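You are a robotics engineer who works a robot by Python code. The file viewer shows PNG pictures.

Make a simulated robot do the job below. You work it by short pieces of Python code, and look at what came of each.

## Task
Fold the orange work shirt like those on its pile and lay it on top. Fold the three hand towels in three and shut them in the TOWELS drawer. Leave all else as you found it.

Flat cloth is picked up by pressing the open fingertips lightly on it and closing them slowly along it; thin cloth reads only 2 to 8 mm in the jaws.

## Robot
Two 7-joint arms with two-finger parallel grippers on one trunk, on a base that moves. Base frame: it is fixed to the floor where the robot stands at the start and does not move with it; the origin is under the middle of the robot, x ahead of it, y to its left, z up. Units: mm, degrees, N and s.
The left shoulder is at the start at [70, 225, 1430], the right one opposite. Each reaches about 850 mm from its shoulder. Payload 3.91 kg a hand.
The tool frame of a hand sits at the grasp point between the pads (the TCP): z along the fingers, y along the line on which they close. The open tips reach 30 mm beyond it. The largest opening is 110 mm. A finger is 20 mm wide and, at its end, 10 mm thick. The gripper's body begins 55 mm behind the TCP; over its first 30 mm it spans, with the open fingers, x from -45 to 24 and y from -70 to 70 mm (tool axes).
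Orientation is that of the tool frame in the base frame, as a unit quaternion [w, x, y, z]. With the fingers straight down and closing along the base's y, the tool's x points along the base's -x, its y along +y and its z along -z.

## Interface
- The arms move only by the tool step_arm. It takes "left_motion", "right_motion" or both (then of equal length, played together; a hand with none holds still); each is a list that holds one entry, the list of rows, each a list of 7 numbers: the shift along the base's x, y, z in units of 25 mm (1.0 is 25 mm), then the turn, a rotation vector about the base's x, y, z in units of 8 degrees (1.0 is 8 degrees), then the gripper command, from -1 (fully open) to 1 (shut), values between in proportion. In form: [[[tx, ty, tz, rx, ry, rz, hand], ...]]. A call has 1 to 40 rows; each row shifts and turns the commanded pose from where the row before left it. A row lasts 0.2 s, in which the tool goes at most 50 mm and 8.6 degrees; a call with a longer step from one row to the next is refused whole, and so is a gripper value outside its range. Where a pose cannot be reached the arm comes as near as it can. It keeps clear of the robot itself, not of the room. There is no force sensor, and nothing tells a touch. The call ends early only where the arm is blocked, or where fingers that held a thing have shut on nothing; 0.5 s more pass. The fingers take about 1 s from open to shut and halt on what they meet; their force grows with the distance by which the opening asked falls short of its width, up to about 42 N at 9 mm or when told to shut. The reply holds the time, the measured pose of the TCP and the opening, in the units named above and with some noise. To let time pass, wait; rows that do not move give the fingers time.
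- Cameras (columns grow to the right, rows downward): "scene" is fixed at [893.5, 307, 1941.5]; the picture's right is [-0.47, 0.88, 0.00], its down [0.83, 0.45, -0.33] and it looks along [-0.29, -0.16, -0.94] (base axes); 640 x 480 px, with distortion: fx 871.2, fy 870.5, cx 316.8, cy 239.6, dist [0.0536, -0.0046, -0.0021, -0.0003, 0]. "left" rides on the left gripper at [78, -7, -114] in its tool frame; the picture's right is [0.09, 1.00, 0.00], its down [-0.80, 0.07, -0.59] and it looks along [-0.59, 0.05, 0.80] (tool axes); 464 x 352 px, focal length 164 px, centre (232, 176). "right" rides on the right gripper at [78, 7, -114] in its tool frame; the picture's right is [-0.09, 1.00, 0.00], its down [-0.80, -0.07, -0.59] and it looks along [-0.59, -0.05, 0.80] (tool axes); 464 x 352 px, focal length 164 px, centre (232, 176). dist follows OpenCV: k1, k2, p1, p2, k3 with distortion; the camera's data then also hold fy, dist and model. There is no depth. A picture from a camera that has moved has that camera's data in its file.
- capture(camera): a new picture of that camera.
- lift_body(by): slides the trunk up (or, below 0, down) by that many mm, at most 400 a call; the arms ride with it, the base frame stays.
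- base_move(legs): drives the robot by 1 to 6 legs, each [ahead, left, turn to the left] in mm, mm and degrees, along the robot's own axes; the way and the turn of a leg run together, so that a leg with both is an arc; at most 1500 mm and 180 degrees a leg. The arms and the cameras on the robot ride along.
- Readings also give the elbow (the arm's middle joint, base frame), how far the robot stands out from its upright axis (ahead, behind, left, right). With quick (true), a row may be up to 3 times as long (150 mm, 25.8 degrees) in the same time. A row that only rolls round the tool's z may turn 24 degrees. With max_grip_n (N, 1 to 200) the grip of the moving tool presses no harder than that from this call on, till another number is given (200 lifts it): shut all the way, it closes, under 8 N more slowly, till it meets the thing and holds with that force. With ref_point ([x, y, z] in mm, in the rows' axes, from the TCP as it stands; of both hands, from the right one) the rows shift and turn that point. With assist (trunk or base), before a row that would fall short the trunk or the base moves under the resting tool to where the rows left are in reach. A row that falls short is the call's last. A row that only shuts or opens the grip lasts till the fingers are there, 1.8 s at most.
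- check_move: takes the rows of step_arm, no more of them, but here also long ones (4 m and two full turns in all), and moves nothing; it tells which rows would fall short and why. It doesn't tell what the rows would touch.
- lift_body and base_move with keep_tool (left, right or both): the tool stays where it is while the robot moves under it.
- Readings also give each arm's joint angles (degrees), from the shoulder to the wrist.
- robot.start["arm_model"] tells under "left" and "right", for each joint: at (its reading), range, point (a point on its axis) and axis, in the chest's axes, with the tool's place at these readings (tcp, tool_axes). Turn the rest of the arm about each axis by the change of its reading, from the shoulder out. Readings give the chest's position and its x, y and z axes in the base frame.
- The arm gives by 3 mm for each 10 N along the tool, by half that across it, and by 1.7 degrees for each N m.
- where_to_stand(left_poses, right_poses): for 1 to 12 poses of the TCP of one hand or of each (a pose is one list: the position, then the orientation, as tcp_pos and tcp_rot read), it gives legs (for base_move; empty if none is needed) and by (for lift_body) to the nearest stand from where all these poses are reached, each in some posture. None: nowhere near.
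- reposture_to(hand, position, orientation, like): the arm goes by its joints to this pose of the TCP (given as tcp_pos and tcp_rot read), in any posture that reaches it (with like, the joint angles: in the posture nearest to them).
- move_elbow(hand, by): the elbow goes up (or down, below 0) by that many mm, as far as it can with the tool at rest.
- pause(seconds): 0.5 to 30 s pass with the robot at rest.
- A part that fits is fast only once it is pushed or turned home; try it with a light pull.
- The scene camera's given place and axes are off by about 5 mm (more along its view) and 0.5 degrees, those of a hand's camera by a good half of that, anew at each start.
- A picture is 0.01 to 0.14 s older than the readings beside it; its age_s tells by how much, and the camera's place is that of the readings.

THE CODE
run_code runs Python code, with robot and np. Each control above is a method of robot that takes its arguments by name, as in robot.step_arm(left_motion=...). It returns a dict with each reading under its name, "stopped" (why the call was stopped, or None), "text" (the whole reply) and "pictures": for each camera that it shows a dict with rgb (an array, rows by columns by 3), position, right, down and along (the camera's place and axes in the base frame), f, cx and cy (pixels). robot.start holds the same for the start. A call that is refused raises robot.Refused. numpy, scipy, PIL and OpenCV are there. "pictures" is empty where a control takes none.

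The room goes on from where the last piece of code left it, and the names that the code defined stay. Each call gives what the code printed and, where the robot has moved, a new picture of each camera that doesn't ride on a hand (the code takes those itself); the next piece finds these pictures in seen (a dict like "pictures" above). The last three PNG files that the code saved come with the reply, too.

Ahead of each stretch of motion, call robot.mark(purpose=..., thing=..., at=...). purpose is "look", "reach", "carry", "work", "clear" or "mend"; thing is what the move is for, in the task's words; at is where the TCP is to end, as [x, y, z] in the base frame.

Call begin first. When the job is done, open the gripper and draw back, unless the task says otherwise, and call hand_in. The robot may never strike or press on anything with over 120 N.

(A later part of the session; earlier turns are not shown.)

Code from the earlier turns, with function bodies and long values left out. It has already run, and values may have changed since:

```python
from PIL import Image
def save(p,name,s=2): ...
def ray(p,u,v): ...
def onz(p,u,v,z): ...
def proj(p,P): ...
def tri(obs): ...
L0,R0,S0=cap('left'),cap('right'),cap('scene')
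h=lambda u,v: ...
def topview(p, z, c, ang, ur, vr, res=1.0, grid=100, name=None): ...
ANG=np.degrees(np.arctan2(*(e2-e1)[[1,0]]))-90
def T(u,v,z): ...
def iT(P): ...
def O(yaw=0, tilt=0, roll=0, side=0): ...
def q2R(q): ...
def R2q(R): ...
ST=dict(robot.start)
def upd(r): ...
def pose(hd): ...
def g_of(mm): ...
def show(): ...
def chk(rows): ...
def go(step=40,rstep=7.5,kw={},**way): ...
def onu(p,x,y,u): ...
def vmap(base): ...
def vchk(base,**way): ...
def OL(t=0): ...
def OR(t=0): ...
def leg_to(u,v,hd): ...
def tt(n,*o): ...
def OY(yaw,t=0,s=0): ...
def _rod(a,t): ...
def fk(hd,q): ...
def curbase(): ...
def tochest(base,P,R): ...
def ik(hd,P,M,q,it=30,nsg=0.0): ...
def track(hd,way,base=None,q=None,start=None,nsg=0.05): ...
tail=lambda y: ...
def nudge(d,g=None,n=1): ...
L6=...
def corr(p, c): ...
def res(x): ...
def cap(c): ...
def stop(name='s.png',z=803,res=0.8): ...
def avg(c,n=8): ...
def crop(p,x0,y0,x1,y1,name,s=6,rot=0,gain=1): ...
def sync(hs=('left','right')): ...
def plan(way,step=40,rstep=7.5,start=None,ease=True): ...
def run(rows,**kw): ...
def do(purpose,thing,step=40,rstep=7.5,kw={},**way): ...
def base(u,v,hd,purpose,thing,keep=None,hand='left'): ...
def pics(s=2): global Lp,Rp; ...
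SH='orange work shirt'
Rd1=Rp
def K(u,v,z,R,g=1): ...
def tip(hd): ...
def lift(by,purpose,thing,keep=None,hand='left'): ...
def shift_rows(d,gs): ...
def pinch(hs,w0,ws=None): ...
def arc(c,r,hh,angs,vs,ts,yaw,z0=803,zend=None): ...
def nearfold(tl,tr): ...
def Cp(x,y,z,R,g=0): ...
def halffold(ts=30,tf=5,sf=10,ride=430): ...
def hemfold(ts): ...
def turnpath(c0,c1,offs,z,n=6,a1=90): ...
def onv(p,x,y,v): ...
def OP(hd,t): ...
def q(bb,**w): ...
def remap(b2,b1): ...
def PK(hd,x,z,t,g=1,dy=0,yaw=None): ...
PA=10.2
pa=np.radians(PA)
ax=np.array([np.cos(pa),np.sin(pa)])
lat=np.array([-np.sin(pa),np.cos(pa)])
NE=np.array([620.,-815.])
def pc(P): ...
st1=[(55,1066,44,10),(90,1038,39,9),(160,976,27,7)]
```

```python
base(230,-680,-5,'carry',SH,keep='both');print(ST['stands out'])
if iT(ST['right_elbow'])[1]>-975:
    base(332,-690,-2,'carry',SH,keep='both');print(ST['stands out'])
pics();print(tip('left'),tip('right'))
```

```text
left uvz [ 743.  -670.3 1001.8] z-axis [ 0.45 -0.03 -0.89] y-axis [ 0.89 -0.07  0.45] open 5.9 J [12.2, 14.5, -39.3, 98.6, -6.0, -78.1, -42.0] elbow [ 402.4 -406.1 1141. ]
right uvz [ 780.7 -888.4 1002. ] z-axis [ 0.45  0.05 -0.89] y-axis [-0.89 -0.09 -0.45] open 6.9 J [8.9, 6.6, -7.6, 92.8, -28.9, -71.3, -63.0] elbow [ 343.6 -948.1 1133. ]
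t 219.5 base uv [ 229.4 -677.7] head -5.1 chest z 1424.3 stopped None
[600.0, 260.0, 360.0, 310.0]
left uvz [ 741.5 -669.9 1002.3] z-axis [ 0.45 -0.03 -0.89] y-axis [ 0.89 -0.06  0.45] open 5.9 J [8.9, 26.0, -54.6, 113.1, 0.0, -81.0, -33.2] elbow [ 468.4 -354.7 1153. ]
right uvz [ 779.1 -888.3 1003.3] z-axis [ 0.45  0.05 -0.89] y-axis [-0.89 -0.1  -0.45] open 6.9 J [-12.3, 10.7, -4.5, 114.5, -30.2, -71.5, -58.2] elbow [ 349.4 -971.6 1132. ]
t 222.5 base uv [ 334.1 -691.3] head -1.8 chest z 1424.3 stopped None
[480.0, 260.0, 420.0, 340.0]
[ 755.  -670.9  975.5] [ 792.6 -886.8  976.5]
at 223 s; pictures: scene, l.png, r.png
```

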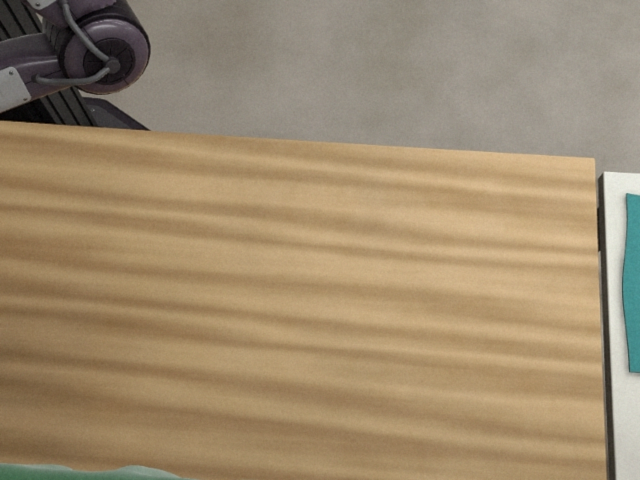

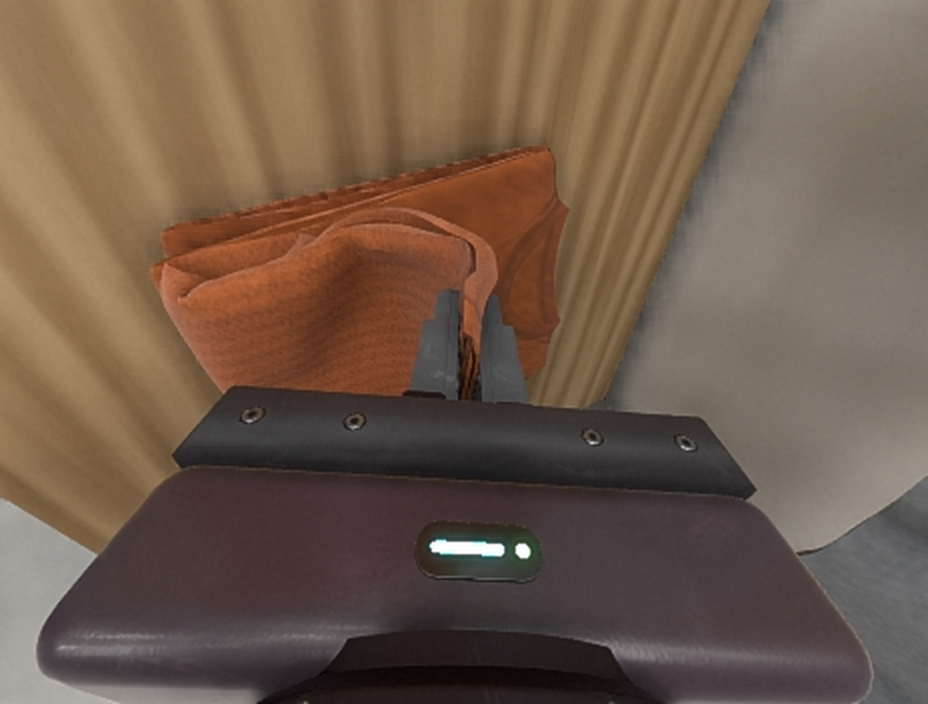

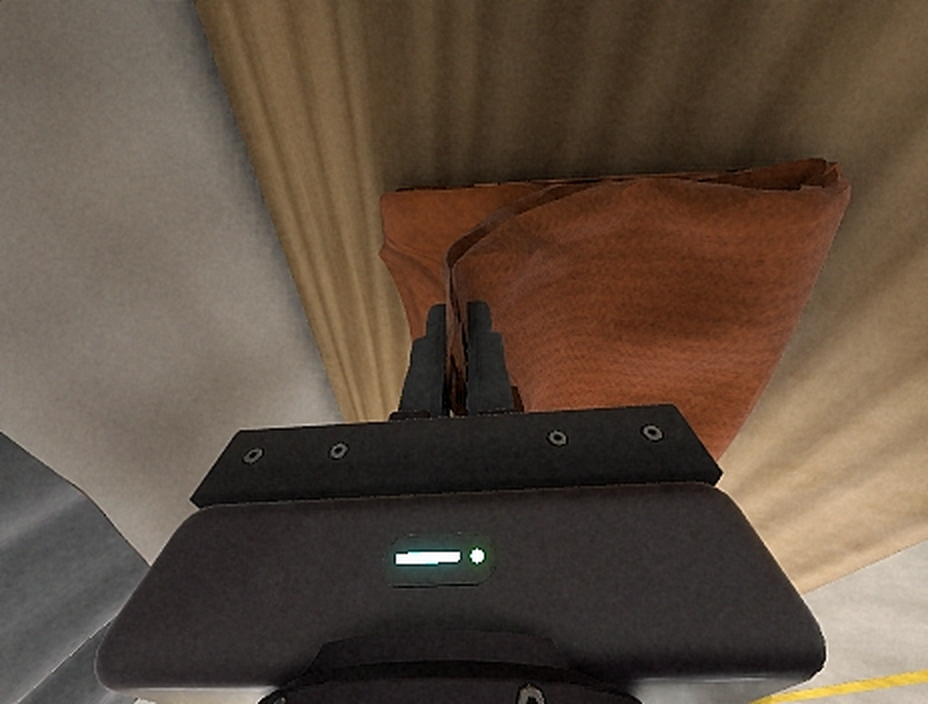

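```python
st1=[(195,946,25,6),(228,912,22,5),(262,866,14,4),(273,847,0,3)]
ok=do('carry',SH,step=16,left=[PK('left',x,z,t,1,dy) for x,z,t,dy in st1],right=[PK('right',x,z,t,1,dy) for x,z,t,dy in st1])
pics();print(ST['stands out'])
```

```text
left lag [ 2.  -0.   5.9]
right lag [1.  2.7 3.9]
left uvz [ 870.9 -656.5  882.9] z-axis [-0.   -0.01 -1.  ] y-axis [ 1.    0.09 -0.  ] open 6.6 J [25.7, -5.8, -19.2, 52.6, -17.5, -78.1, -45.8] elbow [ 555.5 -511.6 1165. ]
right uvz [ 908.5 -868.3  880.9] z-axis [-0.  0. -1.] y-axis [-0.99 -0.16  0.  ] open 7.3 J [33.6, 1.3, -11.4, 42.1, -26.9, -73.4, -66.3] elbow [ 576.5 -928.3 1186. ]
t 225.6 base uv [ 334.  -691.2] head -1.8 chest z 1424.6 stopped None
[640.0, 260.0, 290.0, 280.0]
at 227 s; pictures: scene, l.png, r.png
```

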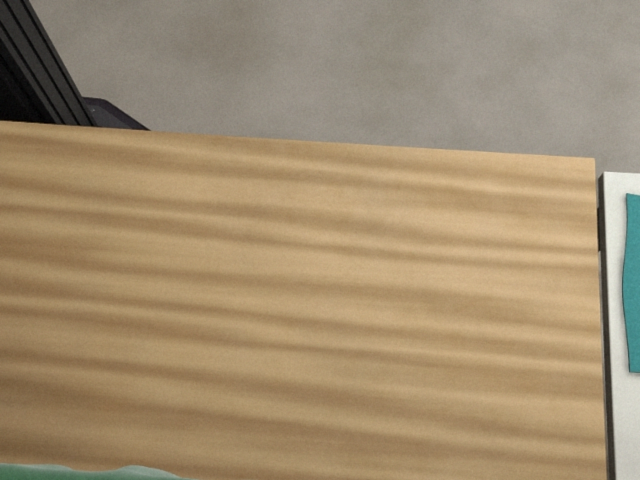

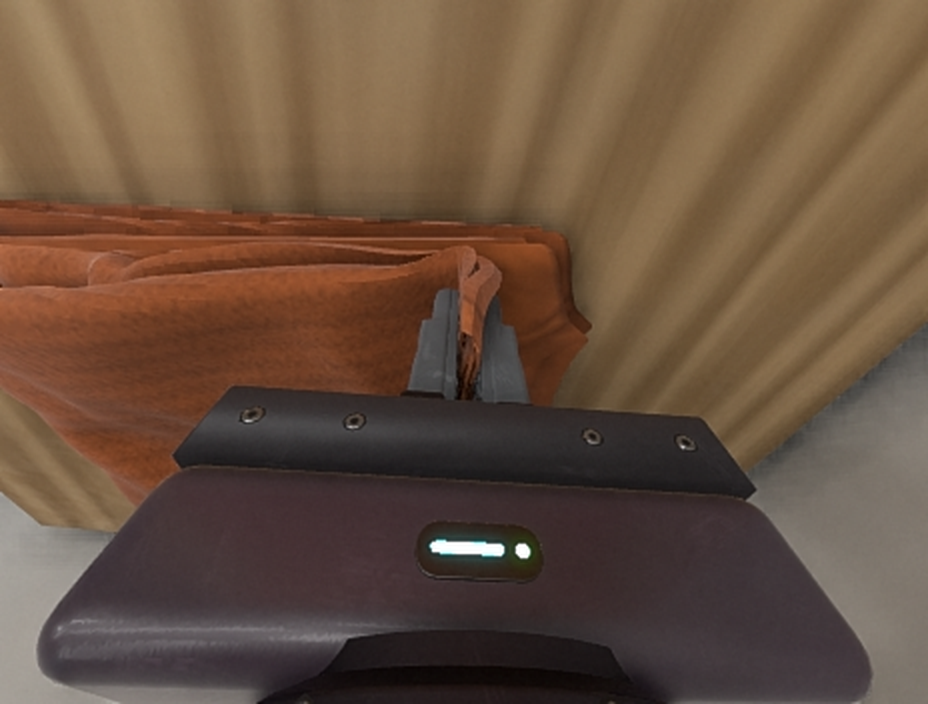

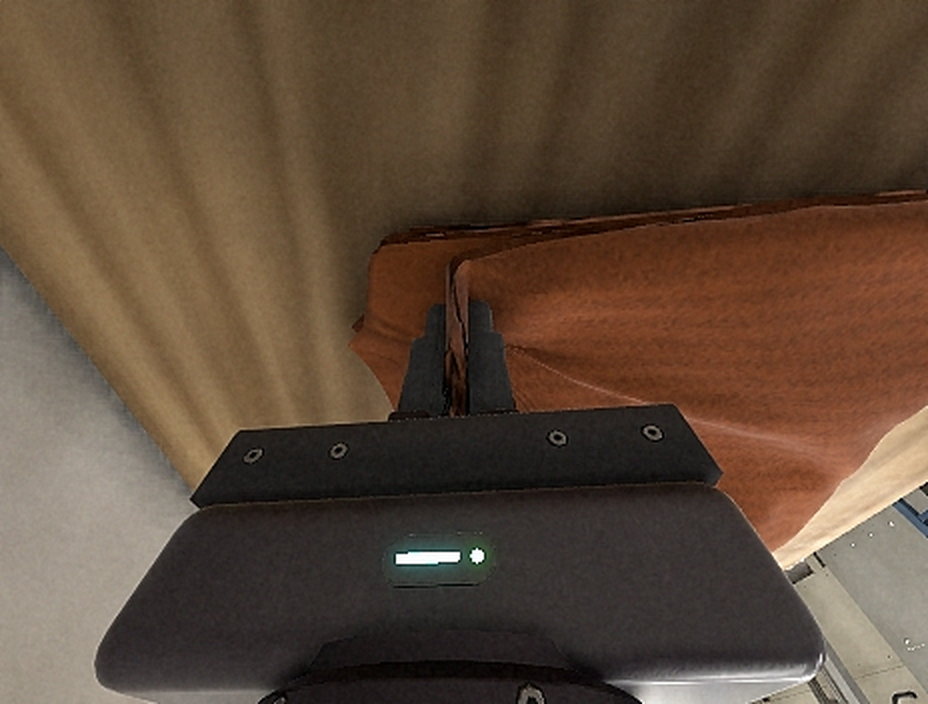

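```python
seq=[(273,858,0,1),(277,860,0,g_of(20)),(286,861,2,g_of(45)),(296,863,4,g_of(72)),(304,865,6,g_of(100))]
ok=do('clear',SH,step=8,left=[PK('left',x,z,t,gg,3) for x,z,t,gg in seq],right=[PK('right',x,z,t,gg,3) for x,z,t,gg in seq])
pics()
```

```text
left uvz [ 896.5 -651.4  894.3] z-axis [ 0.1   0.01 -0.99] y-axis [0.99 0.06 0.1 ] open 100.0 J [26.1, -3.1, -23.1, 55.6, -16.8, -74.7, -45.7] elbow [ 558.1 -498.5 1164. ]
right uvz [ 935.7 -865.9  894.2] z-axis [ 0.1   0.01 -0.99] y-axis [-0.98 -0.14 -0.1 ] open 100.0 J [33.6, 2.0, -13.1, 44.9, -25.5, -69.5, -65.4] elbow [ 577.  -931.9 1186. ]
t 229.9 base uv [ 334.1 -691.3] head -1.8 chest z 1424.3 stopped None
at 230 s; pictures: scene, l.png, r.png
```

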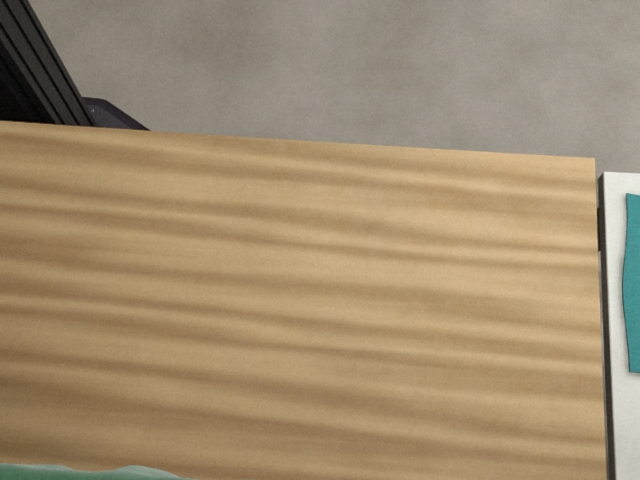

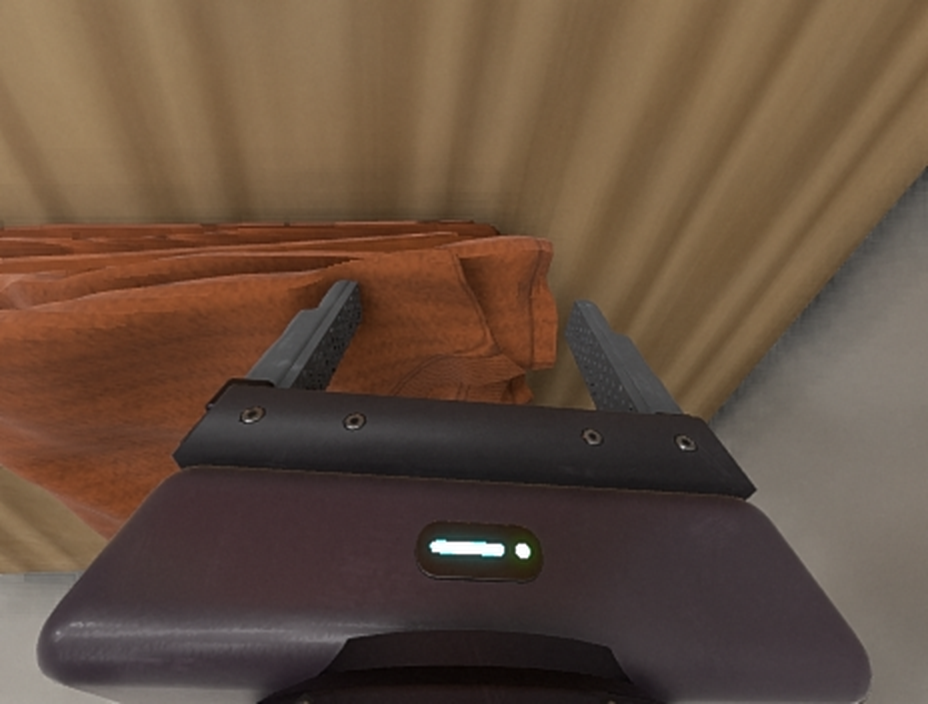

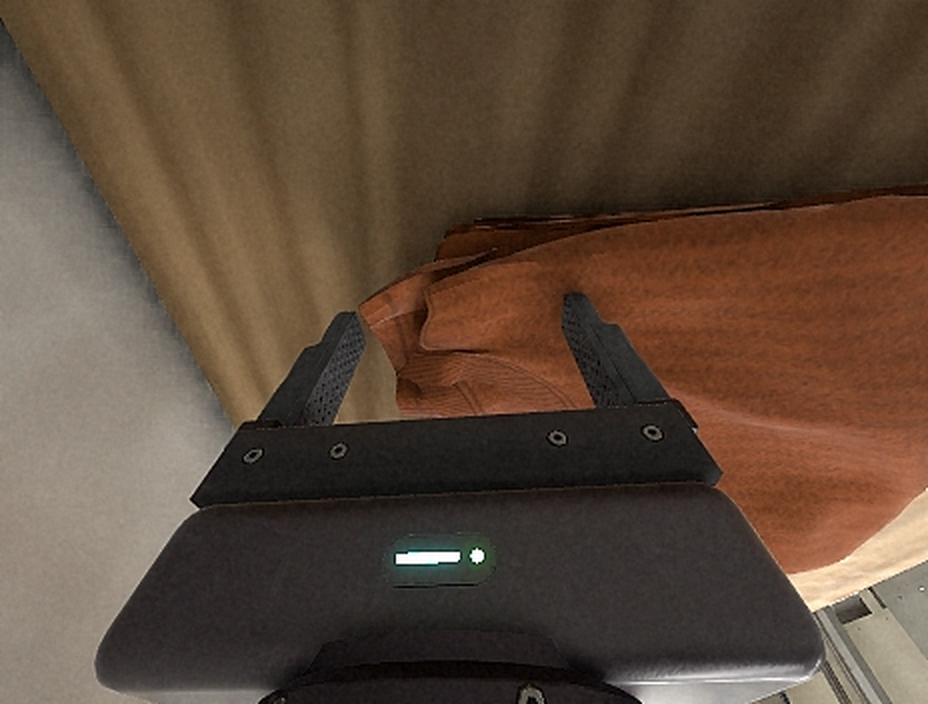

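```python
g=g_of(100)
seq=[(302,890,14),(280,915,24),(190,965,30),(120,1000,30)]
ok=do('clear',SH,step=30,left=[PK('left',x,z,t,g,3) for x,z,t in seq],right=[PK('right',x,z,t,g,3) for x,z,t in seq])
pics();print(ST['stands out'])
```

```text
left uvz [ 703.2 -682.2 1026.1] z-axis [ 0.49 -0.05 -0.87] y-axis [ 0.86 -0.08  0.49] open 100.0 J [17.9, 32.3, -70.4, 120.4, 6.5, -84.5, -25.9] elbow [ 502.3 -328.4 1176. ]
right uvz [ 741.6 -899.1 1026.2] z-axis [ 0.49  0.05 -0.87] y-axis [-0.86 -0.08 -0.5 ] open 100.0 J [-21.3, 13.4, -1.6, 124.6, -31.9, -68.9, -54.6] elbow [ 304.8 -985.4 1146. ]
t 232.4 base uv [ 334.1 -691.3] head -1.8 chest z 1424.7 stopped None
[480.0, 260.0, 440.0, 350.0]
at 233 s; pictures: scene, l.png, r.png
```

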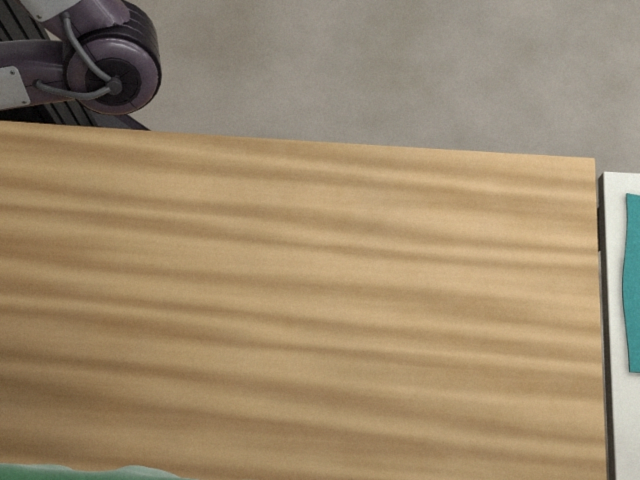

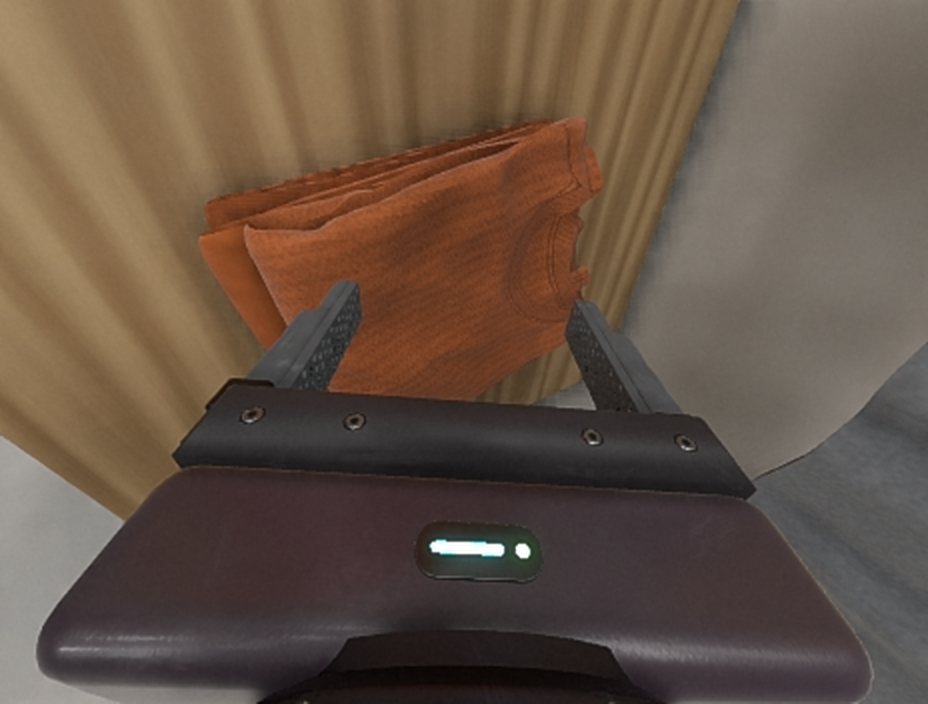

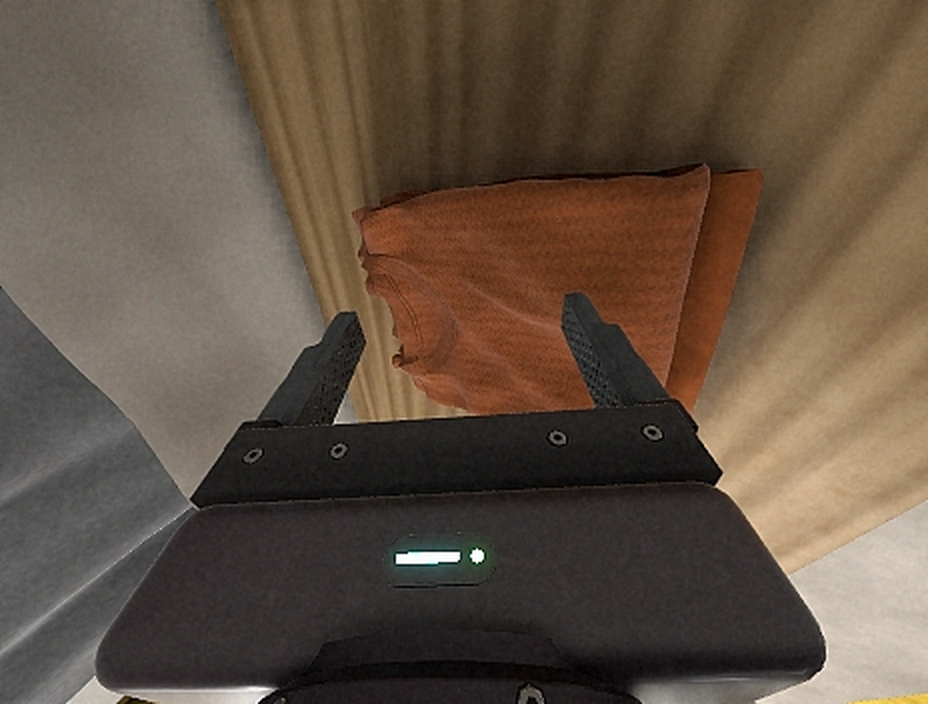

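```python
La,Ra=avg('left',4),avg('right',4)
o=NE
I1=topview(La,858,T(NE[0],NE[1],0),ANG+PA,(-60,420),(-220,220),.8,grid=50);I2=topview(Ra,858,T(NE[0],NE[1],0),ANG+PA,(-60,420),(-220,220),.8,grid=50)
C=Image.new('RGB',(I1.width*2+10,I1.height));C.paste(I1,(0,0));C.paste(I2,(I1.width+10,0));C.save('z.png')
for n,a,b in(('collar tip L',(585,222),(400,347)),('collar tip R',(585,268),(363,253)),('neck low',(506,270),(459,335))):
    P=tt(n,(La,*a),(Ra,*b));print(pc(P))
crop(La,90,50,310,200,'l.png',5,0,1.4)
```

```text
collar tip L [ 938.1 -713.6  864.5] [5.3, 5.3]
(331.0, 43.5)
collar tip R [1026.8 -808.1  810.4] [3.5, 3.5]
(401.6, -65.2)
neck low [ 851.3 -756.2  849.9] [3.1, 3.1]
(238.1, 16.9)
at 233 s; pictures: z.png, l.png
```

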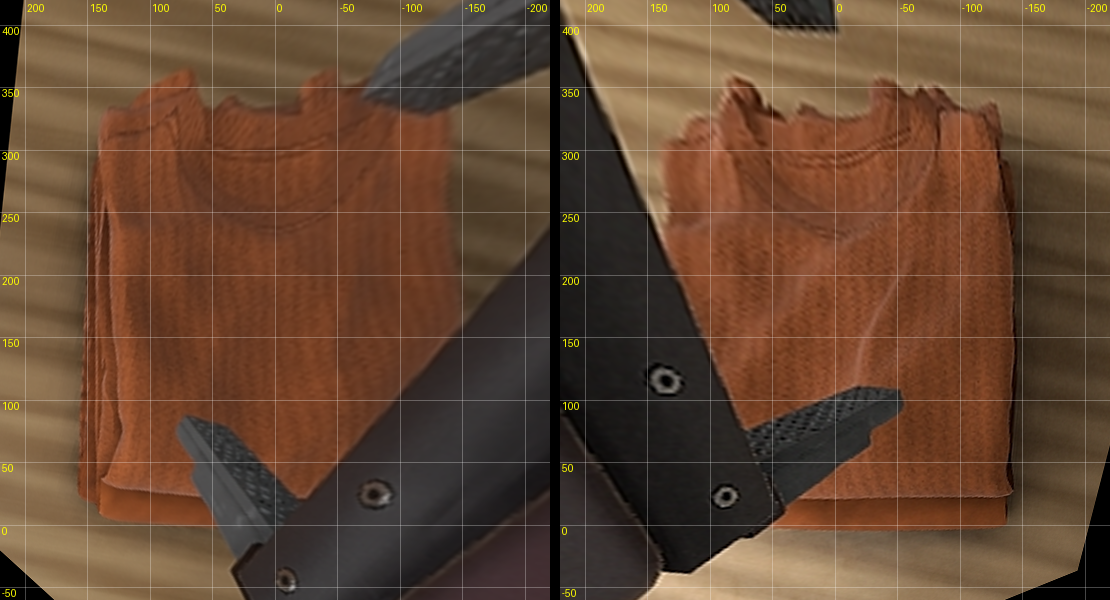

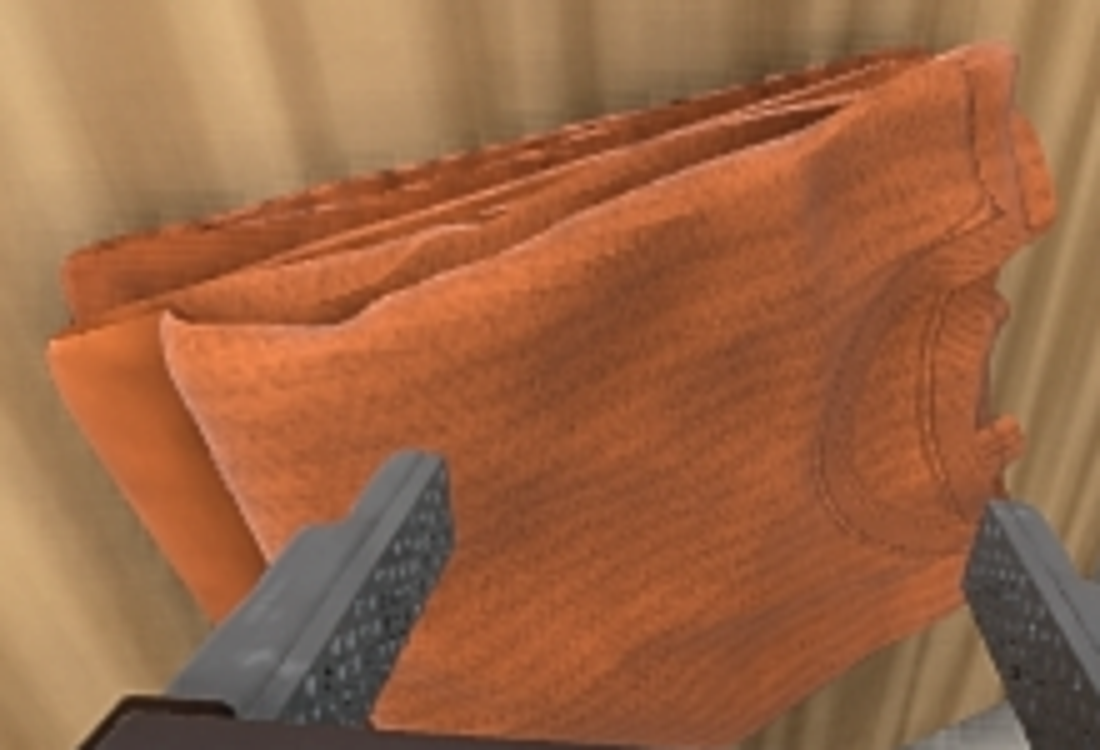

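```python
DR='TOWELS drawer'
base(-200,-580,0,'reach',DR,hand='right');pics()
```

```text
left uvz [ 168.2 -555.  1026.1] z-axis [ 0.5  -0.03 -0.87] y-axis [ 0.87 -0.05  0.5 ] open 100.0 J [17.9, 32.4, -70.5, 120.4, 6.5, -84.4, -26.0] elbow [ -45.2 -209.  1176. ]
right uvz [ 214.5 -771.2 1026.3] z-axis [ 0.5   0.06 -0.87] y-axis [-0.86 -0.12 -0.5 ] open 100.0 J [-21.4, 14.9, -2.6, 124.7, -30.5, -68.6, -54.5] elbow [-217.5 -880.7 1148. ]
t 236.5 base uv [-201.2 -581. ] head 0.1 chest z 1424.8 stopped None
at 237 s; pictures: scene, l.png, r.png
```

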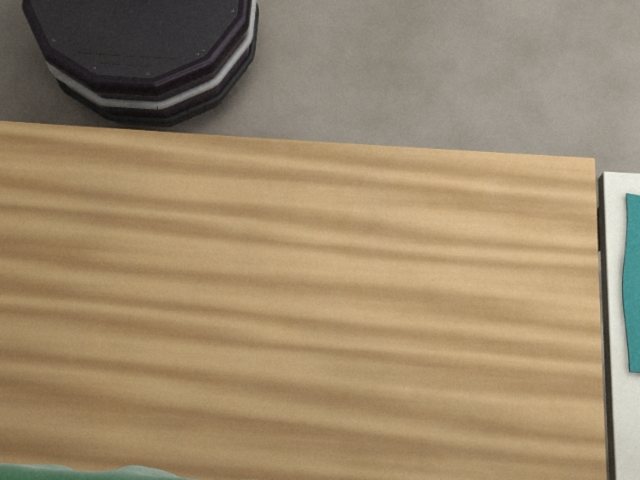

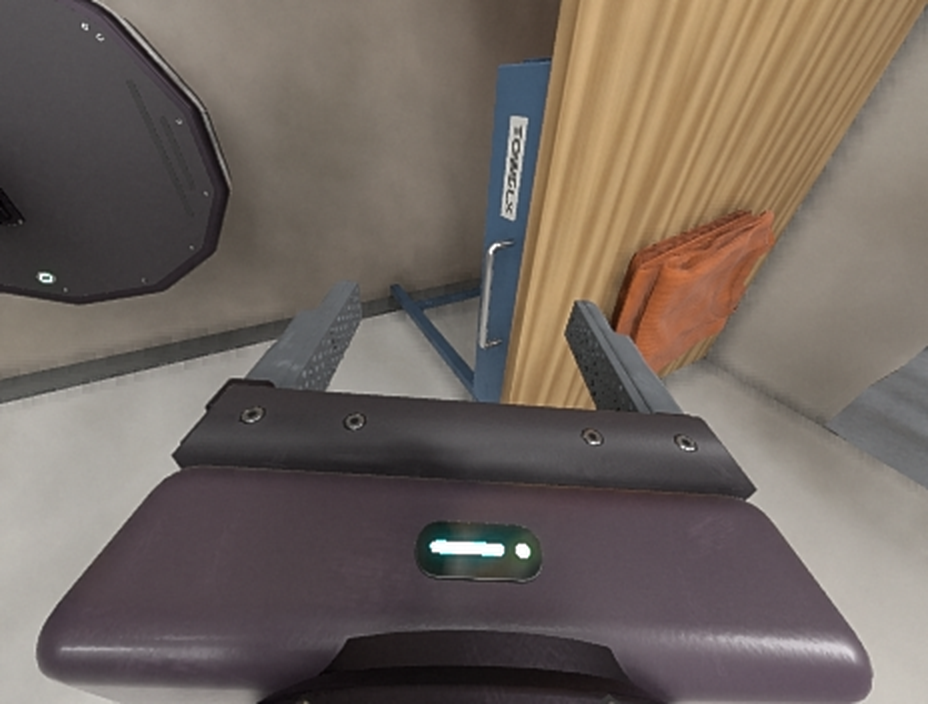

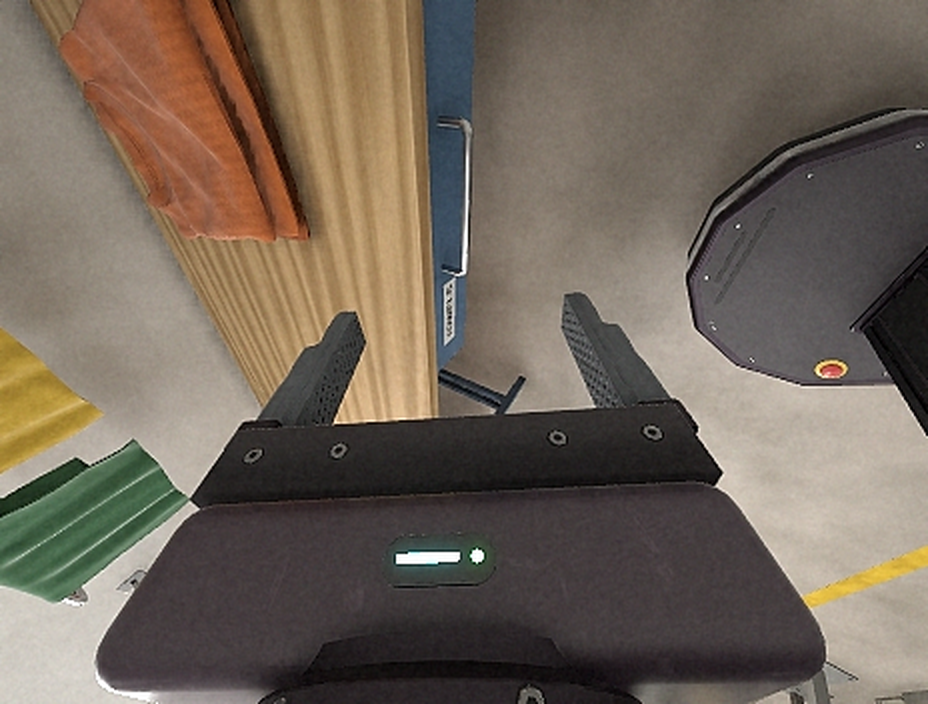

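```python
Ld,Rd=avg('left',4),avg('right',4)
crop(Ld,225,110,275,185,'l.png',12,0,1.5);crop(Rd,205,50,255,150,'r.png',10,0,1.5)
tt('post left foot',(Ld,511,243),(Rd,443,269));tt('post right foot',(Ld,499,343),(Rd,439,121))
tt('bar left',(Ld,491,247),(Rd,464,272));tt('bar right',(Ld,482,346),(Rd,468,123))
tt('front bottom left',(Ld,498,65),(Rd1,286,217))
for u in(405,415): print(u,'bl',onu(Ld,*h(498,65),u),'tl',onu(Ld,*h(551,60),u),onu(Rd1,*h(286,217),u),'br',onu(R0,*h(115,460),u))
```

```text
post left foot [ 410.4 -641.7  740.9] [1.6, 1.6]
post right foot [ 409.6 -821.9  744.8] [1.2, 1.2]
bar left [ 377.3 -644.2  737.1] [2.1, 2.1]
bar right [ 376.6 -821.8  738.6] [1.8, 1.8]
front bottom left [ 414.7 -440.7  664.1] [1.9, 1.9]
405 bl [ 405.  -443.   681.4] tl [ 405.  -442.   776.9] [ 405.  -442.   673.8] br [ 405.  -936.9  688. ]
415 bl [ 415.  -441.9  666.5] tl [ 415.  -440.9  765.3] [ 415.  -439.2  661. ] br [ 415.  -996.6  661.1]
at 237 s; pictures: l.png, r.png
```

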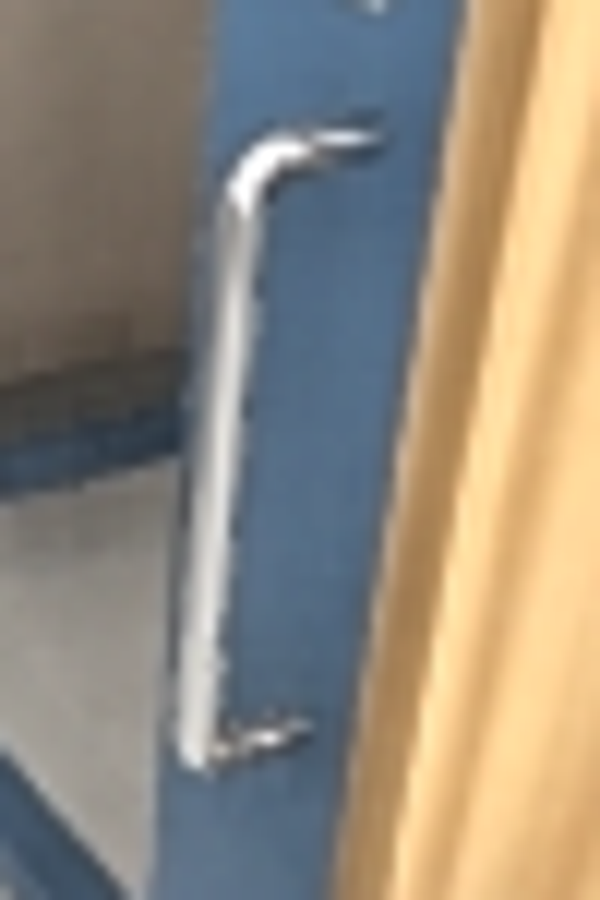

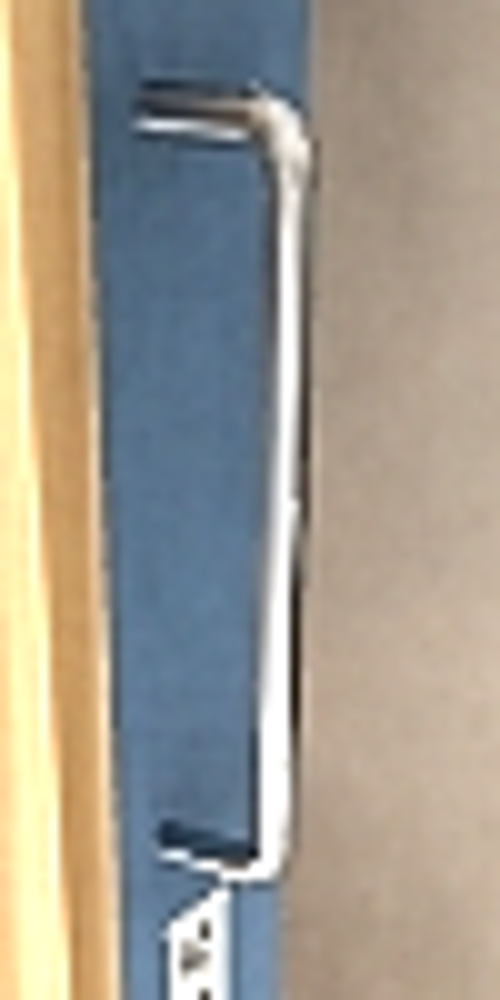

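```python
g=g_of(50)
lift(-135,'reach',DR,hand='right')
gl=g_of(60)
ok=do('reach',DR,step=30,right=[K(290,-745,790,OY(90,55),g),K(340,-732,752,OY(90,72),g)],left=[K(190,-490,900,OY(-90,35),gl),K(200,-420,930,OY(-90,40),gl)])
pics()
```

```text
left uvz [ 168.4 -555.5  891.6] z-axis [ 0.49 -0.03 -0.87] y-axis [ 0.87 -0.05  0.49] open 100.0 J [17.7, 32.3, -70.0, 120.5, 5.6, -84.6, -25.4] elbow [ -45.6 -209.9 1041. ]
right uvz [ 214.5 -770.8  891.5] z-axis [ 0.5   0.06 -0.87] y-axis [-0.86 -0.12 -0.5 ] open 100.0 J [-21.4, 14.9, -2.5, 124.9, -30.8, -68.8, -54.1] elbow [-217.5 -880.7 1012. ]
t 238.7 base uv [-201.3 -581. ] head 0.1 chest z 1289.5 stopped None
left uvz [ 181.1 -418.9  952.4] z-axis [ 0.64 -0.   -0.76] y-axis [ 0.76 -0.01  0.64] open 60.1 J [2.8, 60.1, -51.2, 138.6, 7.3, -71.5, -25.5] elbow [-111.9 -101.9 1128. ]
right uvz [ 311.1 -731.9  760.9] z-axis [ 0.95 -0.   -0.31] y-axis [-0.31  0.   -0.95] open 50.2 J [-3.8, 16.5, -41.3, 74.3, 36.2, -1.0, -63.5] elbow [-134.4 -876.6  999. ]
t 240.9 base uv [-201.3 -581. ] head 0.1 chest z 1290.3 stopped None
at 241 s; pictures: scene, l.png, r.png
```

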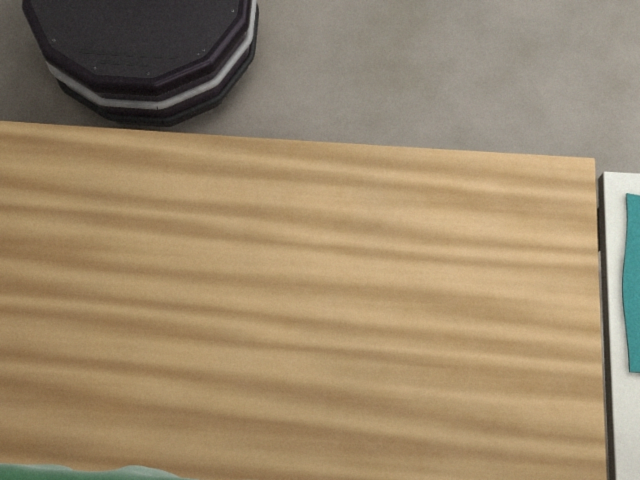

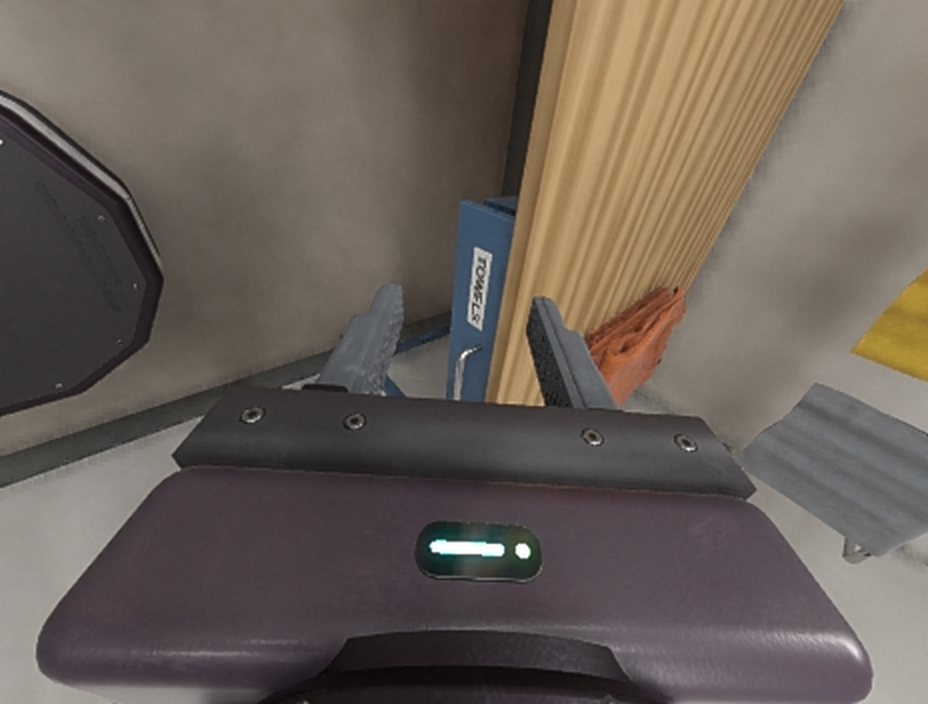

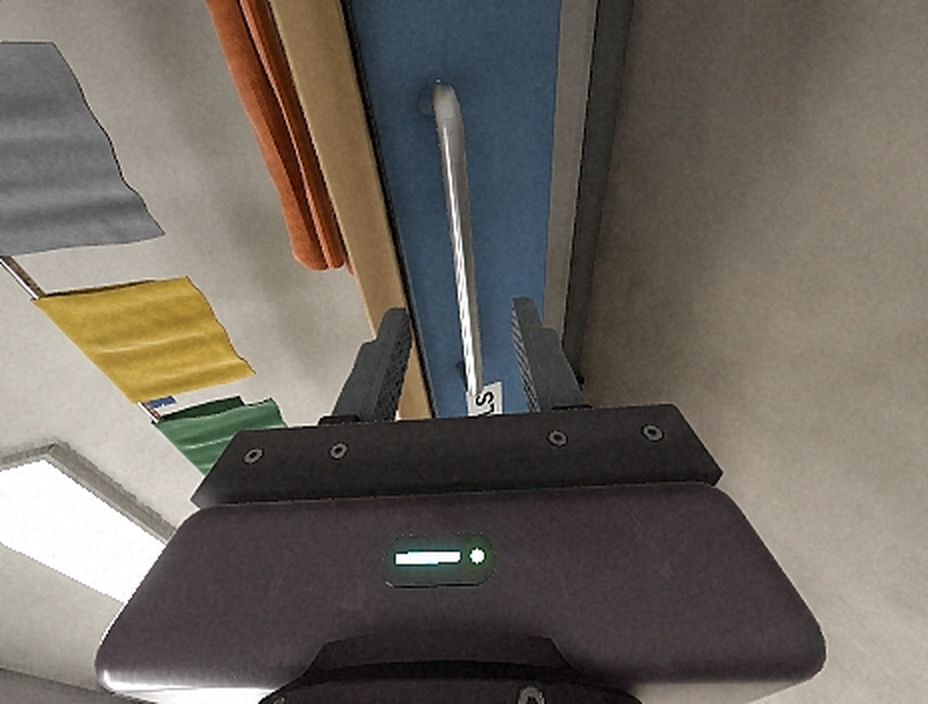

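```python
show()
pics()
import inspect
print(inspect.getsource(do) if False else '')
print(tip('right'), tip('left'), curbase())
```

```text
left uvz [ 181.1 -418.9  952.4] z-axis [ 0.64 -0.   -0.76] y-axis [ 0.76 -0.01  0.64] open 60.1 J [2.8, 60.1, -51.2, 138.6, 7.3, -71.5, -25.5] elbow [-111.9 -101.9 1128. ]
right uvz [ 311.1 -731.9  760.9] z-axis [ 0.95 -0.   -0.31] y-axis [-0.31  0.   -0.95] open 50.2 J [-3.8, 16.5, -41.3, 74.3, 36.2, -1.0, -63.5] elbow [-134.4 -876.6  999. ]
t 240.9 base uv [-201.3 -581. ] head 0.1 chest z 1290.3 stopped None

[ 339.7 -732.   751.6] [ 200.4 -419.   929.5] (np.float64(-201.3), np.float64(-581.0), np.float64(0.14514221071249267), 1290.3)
at 241 s; pictures: l.png, r.png
```

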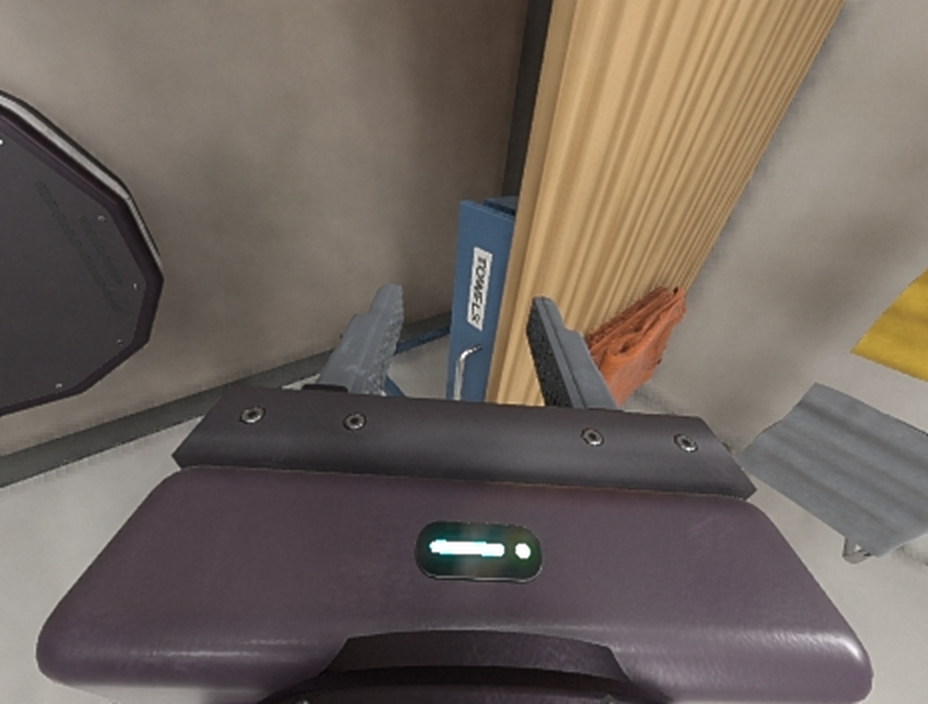

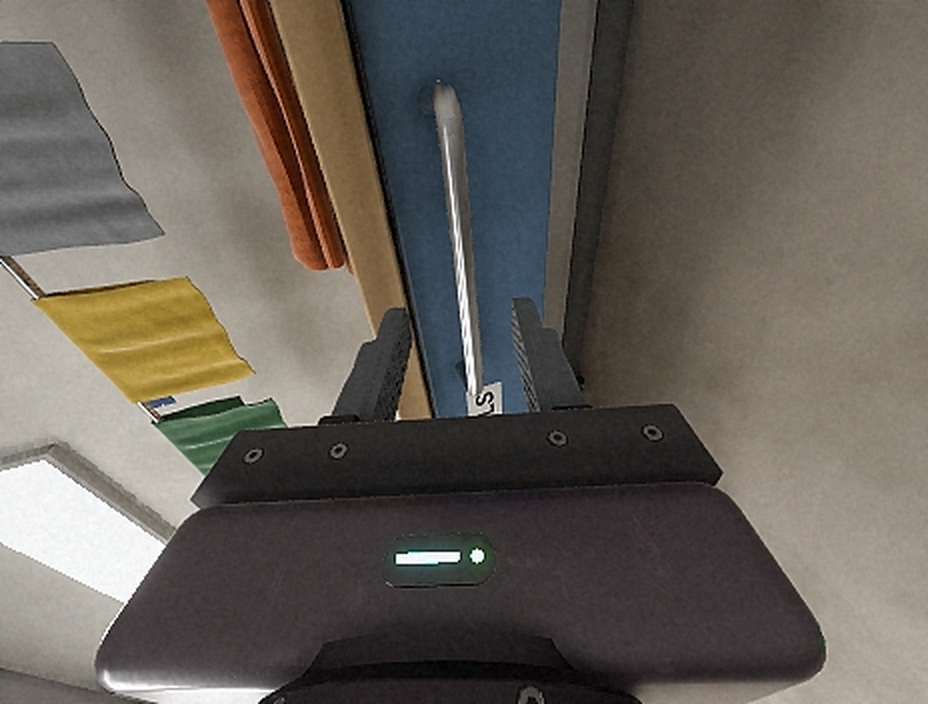

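```python
p=avg('right',6)
crop(p,40,170,160,250,'c.png',8)
```

```text
at 241 s; pictures: c.png
```

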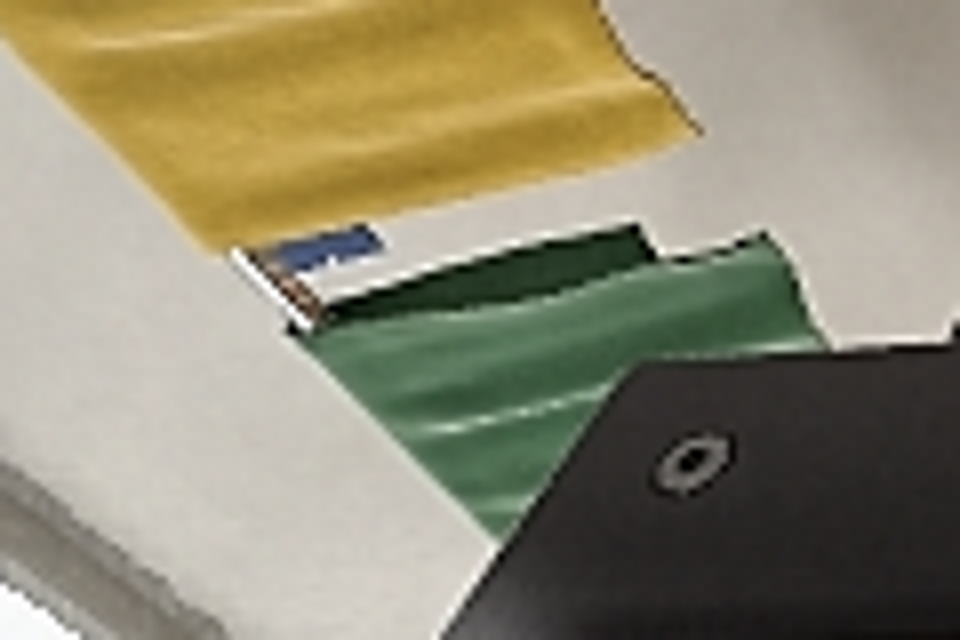

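```python
import os,glob
print(sorted(glob.glob('*.png')))
pk=[k for k,v in globals().items() if isinstance(v,dict) and 'rgb' in v]
print(pk)
for k in pk:
    p_=globals()[k]; print(k, p_['rgb'].shape, np.round(iT(np.array(p_['position']))), np.round(iT(np.array(p_['along'])),2))
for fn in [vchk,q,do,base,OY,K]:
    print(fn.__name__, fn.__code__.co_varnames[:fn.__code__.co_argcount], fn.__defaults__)
print(ST.keys()); print(ST['stands out'])
print(robot.start['arm_model']['right'])
```

```text
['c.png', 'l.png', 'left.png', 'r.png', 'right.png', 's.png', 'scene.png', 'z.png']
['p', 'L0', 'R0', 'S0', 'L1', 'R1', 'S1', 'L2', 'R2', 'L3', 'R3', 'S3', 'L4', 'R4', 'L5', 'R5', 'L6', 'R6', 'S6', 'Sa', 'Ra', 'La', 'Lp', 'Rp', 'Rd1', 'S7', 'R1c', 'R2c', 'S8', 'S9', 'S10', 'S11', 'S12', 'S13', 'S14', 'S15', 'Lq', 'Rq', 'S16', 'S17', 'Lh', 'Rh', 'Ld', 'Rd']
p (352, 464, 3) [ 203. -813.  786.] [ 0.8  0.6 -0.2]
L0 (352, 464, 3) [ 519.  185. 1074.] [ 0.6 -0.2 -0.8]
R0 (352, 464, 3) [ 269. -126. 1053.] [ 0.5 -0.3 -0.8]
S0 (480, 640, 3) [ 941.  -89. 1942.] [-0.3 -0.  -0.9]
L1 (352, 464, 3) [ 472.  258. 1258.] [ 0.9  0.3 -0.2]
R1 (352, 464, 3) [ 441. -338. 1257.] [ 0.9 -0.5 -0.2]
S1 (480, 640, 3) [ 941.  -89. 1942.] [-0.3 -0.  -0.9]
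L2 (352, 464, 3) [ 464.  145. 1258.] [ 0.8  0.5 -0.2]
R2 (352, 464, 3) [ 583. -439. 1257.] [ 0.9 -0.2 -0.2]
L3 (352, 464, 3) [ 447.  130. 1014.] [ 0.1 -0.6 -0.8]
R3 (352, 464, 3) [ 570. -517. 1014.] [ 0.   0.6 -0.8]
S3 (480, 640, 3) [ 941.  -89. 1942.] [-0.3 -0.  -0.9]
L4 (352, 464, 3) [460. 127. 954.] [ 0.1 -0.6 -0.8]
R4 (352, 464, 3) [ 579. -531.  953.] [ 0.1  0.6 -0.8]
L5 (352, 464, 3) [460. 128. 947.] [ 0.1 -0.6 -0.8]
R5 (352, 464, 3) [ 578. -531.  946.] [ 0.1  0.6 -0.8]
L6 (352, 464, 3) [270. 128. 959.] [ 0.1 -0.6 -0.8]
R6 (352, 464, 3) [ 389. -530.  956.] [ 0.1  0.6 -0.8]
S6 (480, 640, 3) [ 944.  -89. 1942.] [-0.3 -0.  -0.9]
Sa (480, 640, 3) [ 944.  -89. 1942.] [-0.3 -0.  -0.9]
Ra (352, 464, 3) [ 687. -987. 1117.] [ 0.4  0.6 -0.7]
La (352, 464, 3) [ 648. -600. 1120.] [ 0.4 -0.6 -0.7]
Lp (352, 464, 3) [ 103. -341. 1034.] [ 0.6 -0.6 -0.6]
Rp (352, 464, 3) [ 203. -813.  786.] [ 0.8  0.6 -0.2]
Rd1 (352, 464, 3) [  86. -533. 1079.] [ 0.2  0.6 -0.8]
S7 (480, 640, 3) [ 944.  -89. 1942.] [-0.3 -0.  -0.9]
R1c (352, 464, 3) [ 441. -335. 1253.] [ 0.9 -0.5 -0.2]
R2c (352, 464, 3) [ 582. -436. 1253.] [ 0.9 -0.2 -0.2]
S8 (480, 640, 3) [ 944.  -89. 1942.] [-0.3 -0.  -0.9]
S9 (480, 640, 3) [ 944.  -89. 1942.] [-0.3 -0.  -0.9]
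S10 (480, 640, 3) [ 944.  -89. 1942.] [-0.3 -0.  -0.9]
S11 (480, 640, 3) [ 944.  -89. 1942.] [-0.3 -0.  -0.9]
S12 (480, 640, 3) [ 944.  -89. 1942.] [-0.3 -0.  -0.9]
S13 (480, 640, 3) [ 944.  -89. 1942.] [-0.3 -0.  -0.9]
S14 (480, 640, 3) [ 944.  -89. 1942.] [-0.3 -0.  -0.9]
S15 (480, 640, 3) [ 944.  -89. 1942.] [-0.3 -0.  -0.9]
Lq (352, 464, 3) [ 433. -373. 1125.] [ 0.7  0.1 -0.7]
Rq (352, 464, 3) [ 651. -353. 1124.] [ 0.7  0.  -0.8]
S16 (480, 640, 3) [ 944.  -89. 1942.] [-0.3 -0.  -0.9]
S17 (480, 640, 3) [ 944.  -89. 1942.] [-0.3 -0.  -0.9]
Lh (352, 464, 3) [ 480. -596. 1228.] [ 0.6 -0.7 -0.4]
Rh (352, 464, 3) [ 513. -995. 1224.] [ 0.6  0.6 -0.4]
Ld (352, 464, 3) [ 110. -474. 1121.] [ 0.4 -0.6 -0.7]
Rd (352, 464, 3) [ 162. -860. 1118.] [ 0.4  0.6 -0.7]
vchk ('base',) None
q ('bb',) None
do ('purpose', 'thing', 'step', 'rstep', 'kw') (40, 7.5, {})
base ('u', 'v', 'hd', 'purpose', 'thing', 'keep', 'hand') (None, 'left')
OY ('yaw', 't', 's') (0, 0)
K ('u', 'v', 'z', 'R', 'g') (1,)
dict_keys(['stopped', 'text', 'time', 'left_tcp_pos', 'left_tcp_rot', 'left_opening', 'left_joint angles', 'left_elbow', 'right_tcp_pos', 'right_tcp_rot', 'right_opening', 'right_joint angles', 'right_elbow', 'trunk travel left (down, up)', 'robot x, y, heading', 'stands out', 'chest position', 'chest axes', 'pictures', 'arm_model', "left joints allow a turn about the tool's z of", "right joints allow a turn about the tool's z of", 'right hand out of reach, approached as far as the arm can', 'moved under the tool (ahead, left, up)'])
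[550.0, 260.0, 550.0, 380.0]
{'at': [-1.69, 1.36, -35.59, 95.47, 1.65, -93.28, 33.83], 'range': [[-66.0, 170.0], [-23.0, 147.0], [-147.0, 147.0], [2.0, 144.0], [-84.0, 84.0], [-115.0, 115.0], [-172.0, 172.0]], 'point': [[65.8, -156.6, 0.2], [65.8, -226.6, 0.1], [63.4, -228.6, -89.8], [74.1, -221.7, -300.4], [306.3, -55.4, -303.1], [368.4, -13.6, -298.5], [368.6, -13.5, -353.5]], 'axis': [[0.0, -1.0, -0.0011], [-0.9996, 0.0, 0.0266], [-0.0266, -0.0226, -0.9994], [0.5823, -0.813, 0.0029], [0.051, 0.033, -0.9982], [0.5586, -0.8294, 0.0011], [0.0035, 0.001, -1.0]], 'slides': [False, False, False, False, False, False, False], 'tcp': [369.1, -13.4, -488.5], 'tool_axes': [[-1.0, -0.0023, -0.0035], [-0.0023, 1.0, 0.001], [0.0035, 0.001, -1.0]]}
at 241 s; pictures: none, as the robot has not moved
```

```python
from PIL import Image
im=np.vstack([np.hstack([Rd1['rgb'],L6['rgb']]),np.hstack([Ld['rgb'],Rd['rgb']])])
Image.fromarray(im).resize((im.shape[1]*3//2,im.shape[0]*3//2),Image.LANCZOS).save('c.png')
print(ST['trunk travel left (down, up)'])
print(robot.start['text'][:1500])
```

```text
[-785.0, 155.0]
time: 0.0
left_tcp_pos: [474.9, 389.6, 960.0]
left_tcp_rot: [0.0, 0.001, 1.0, 0.0]
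left_opening: 109.9
left_joint angles: [9.5, 3.9, 21.4, 85.0, 1.9, -95.2, -23.7]
left_elbow: [138.0, 253.0, 1139.0]
right_tcp_pos: [374.6, -11.3, 939.2]
right_tcp_rot: [-0.001, -0.001, 1.0, -0.001]
right_opening: 109.9
right_joint angles: [-1.7, 1.4, -35.6, 95.5, 1.7, -93.3, 33.8]
right_elbow: [77.0, -220.0, 1130.0]
trunk travel left (down, up): [-925.0, 15.0]
robot x, y, heading: [-1.6, 1.1, 0.0]
stands out: [520.0, 260.0, 460.0, 290.0]
chest position: [4.2, 1.6, 1430.1]
chest axes: [[1.0, 0.0, -0.0029], [0.0, 1.0, -0.0011], [0.0029, 0.0011, 1.0]]
at 241 s; pictures: c.png
```

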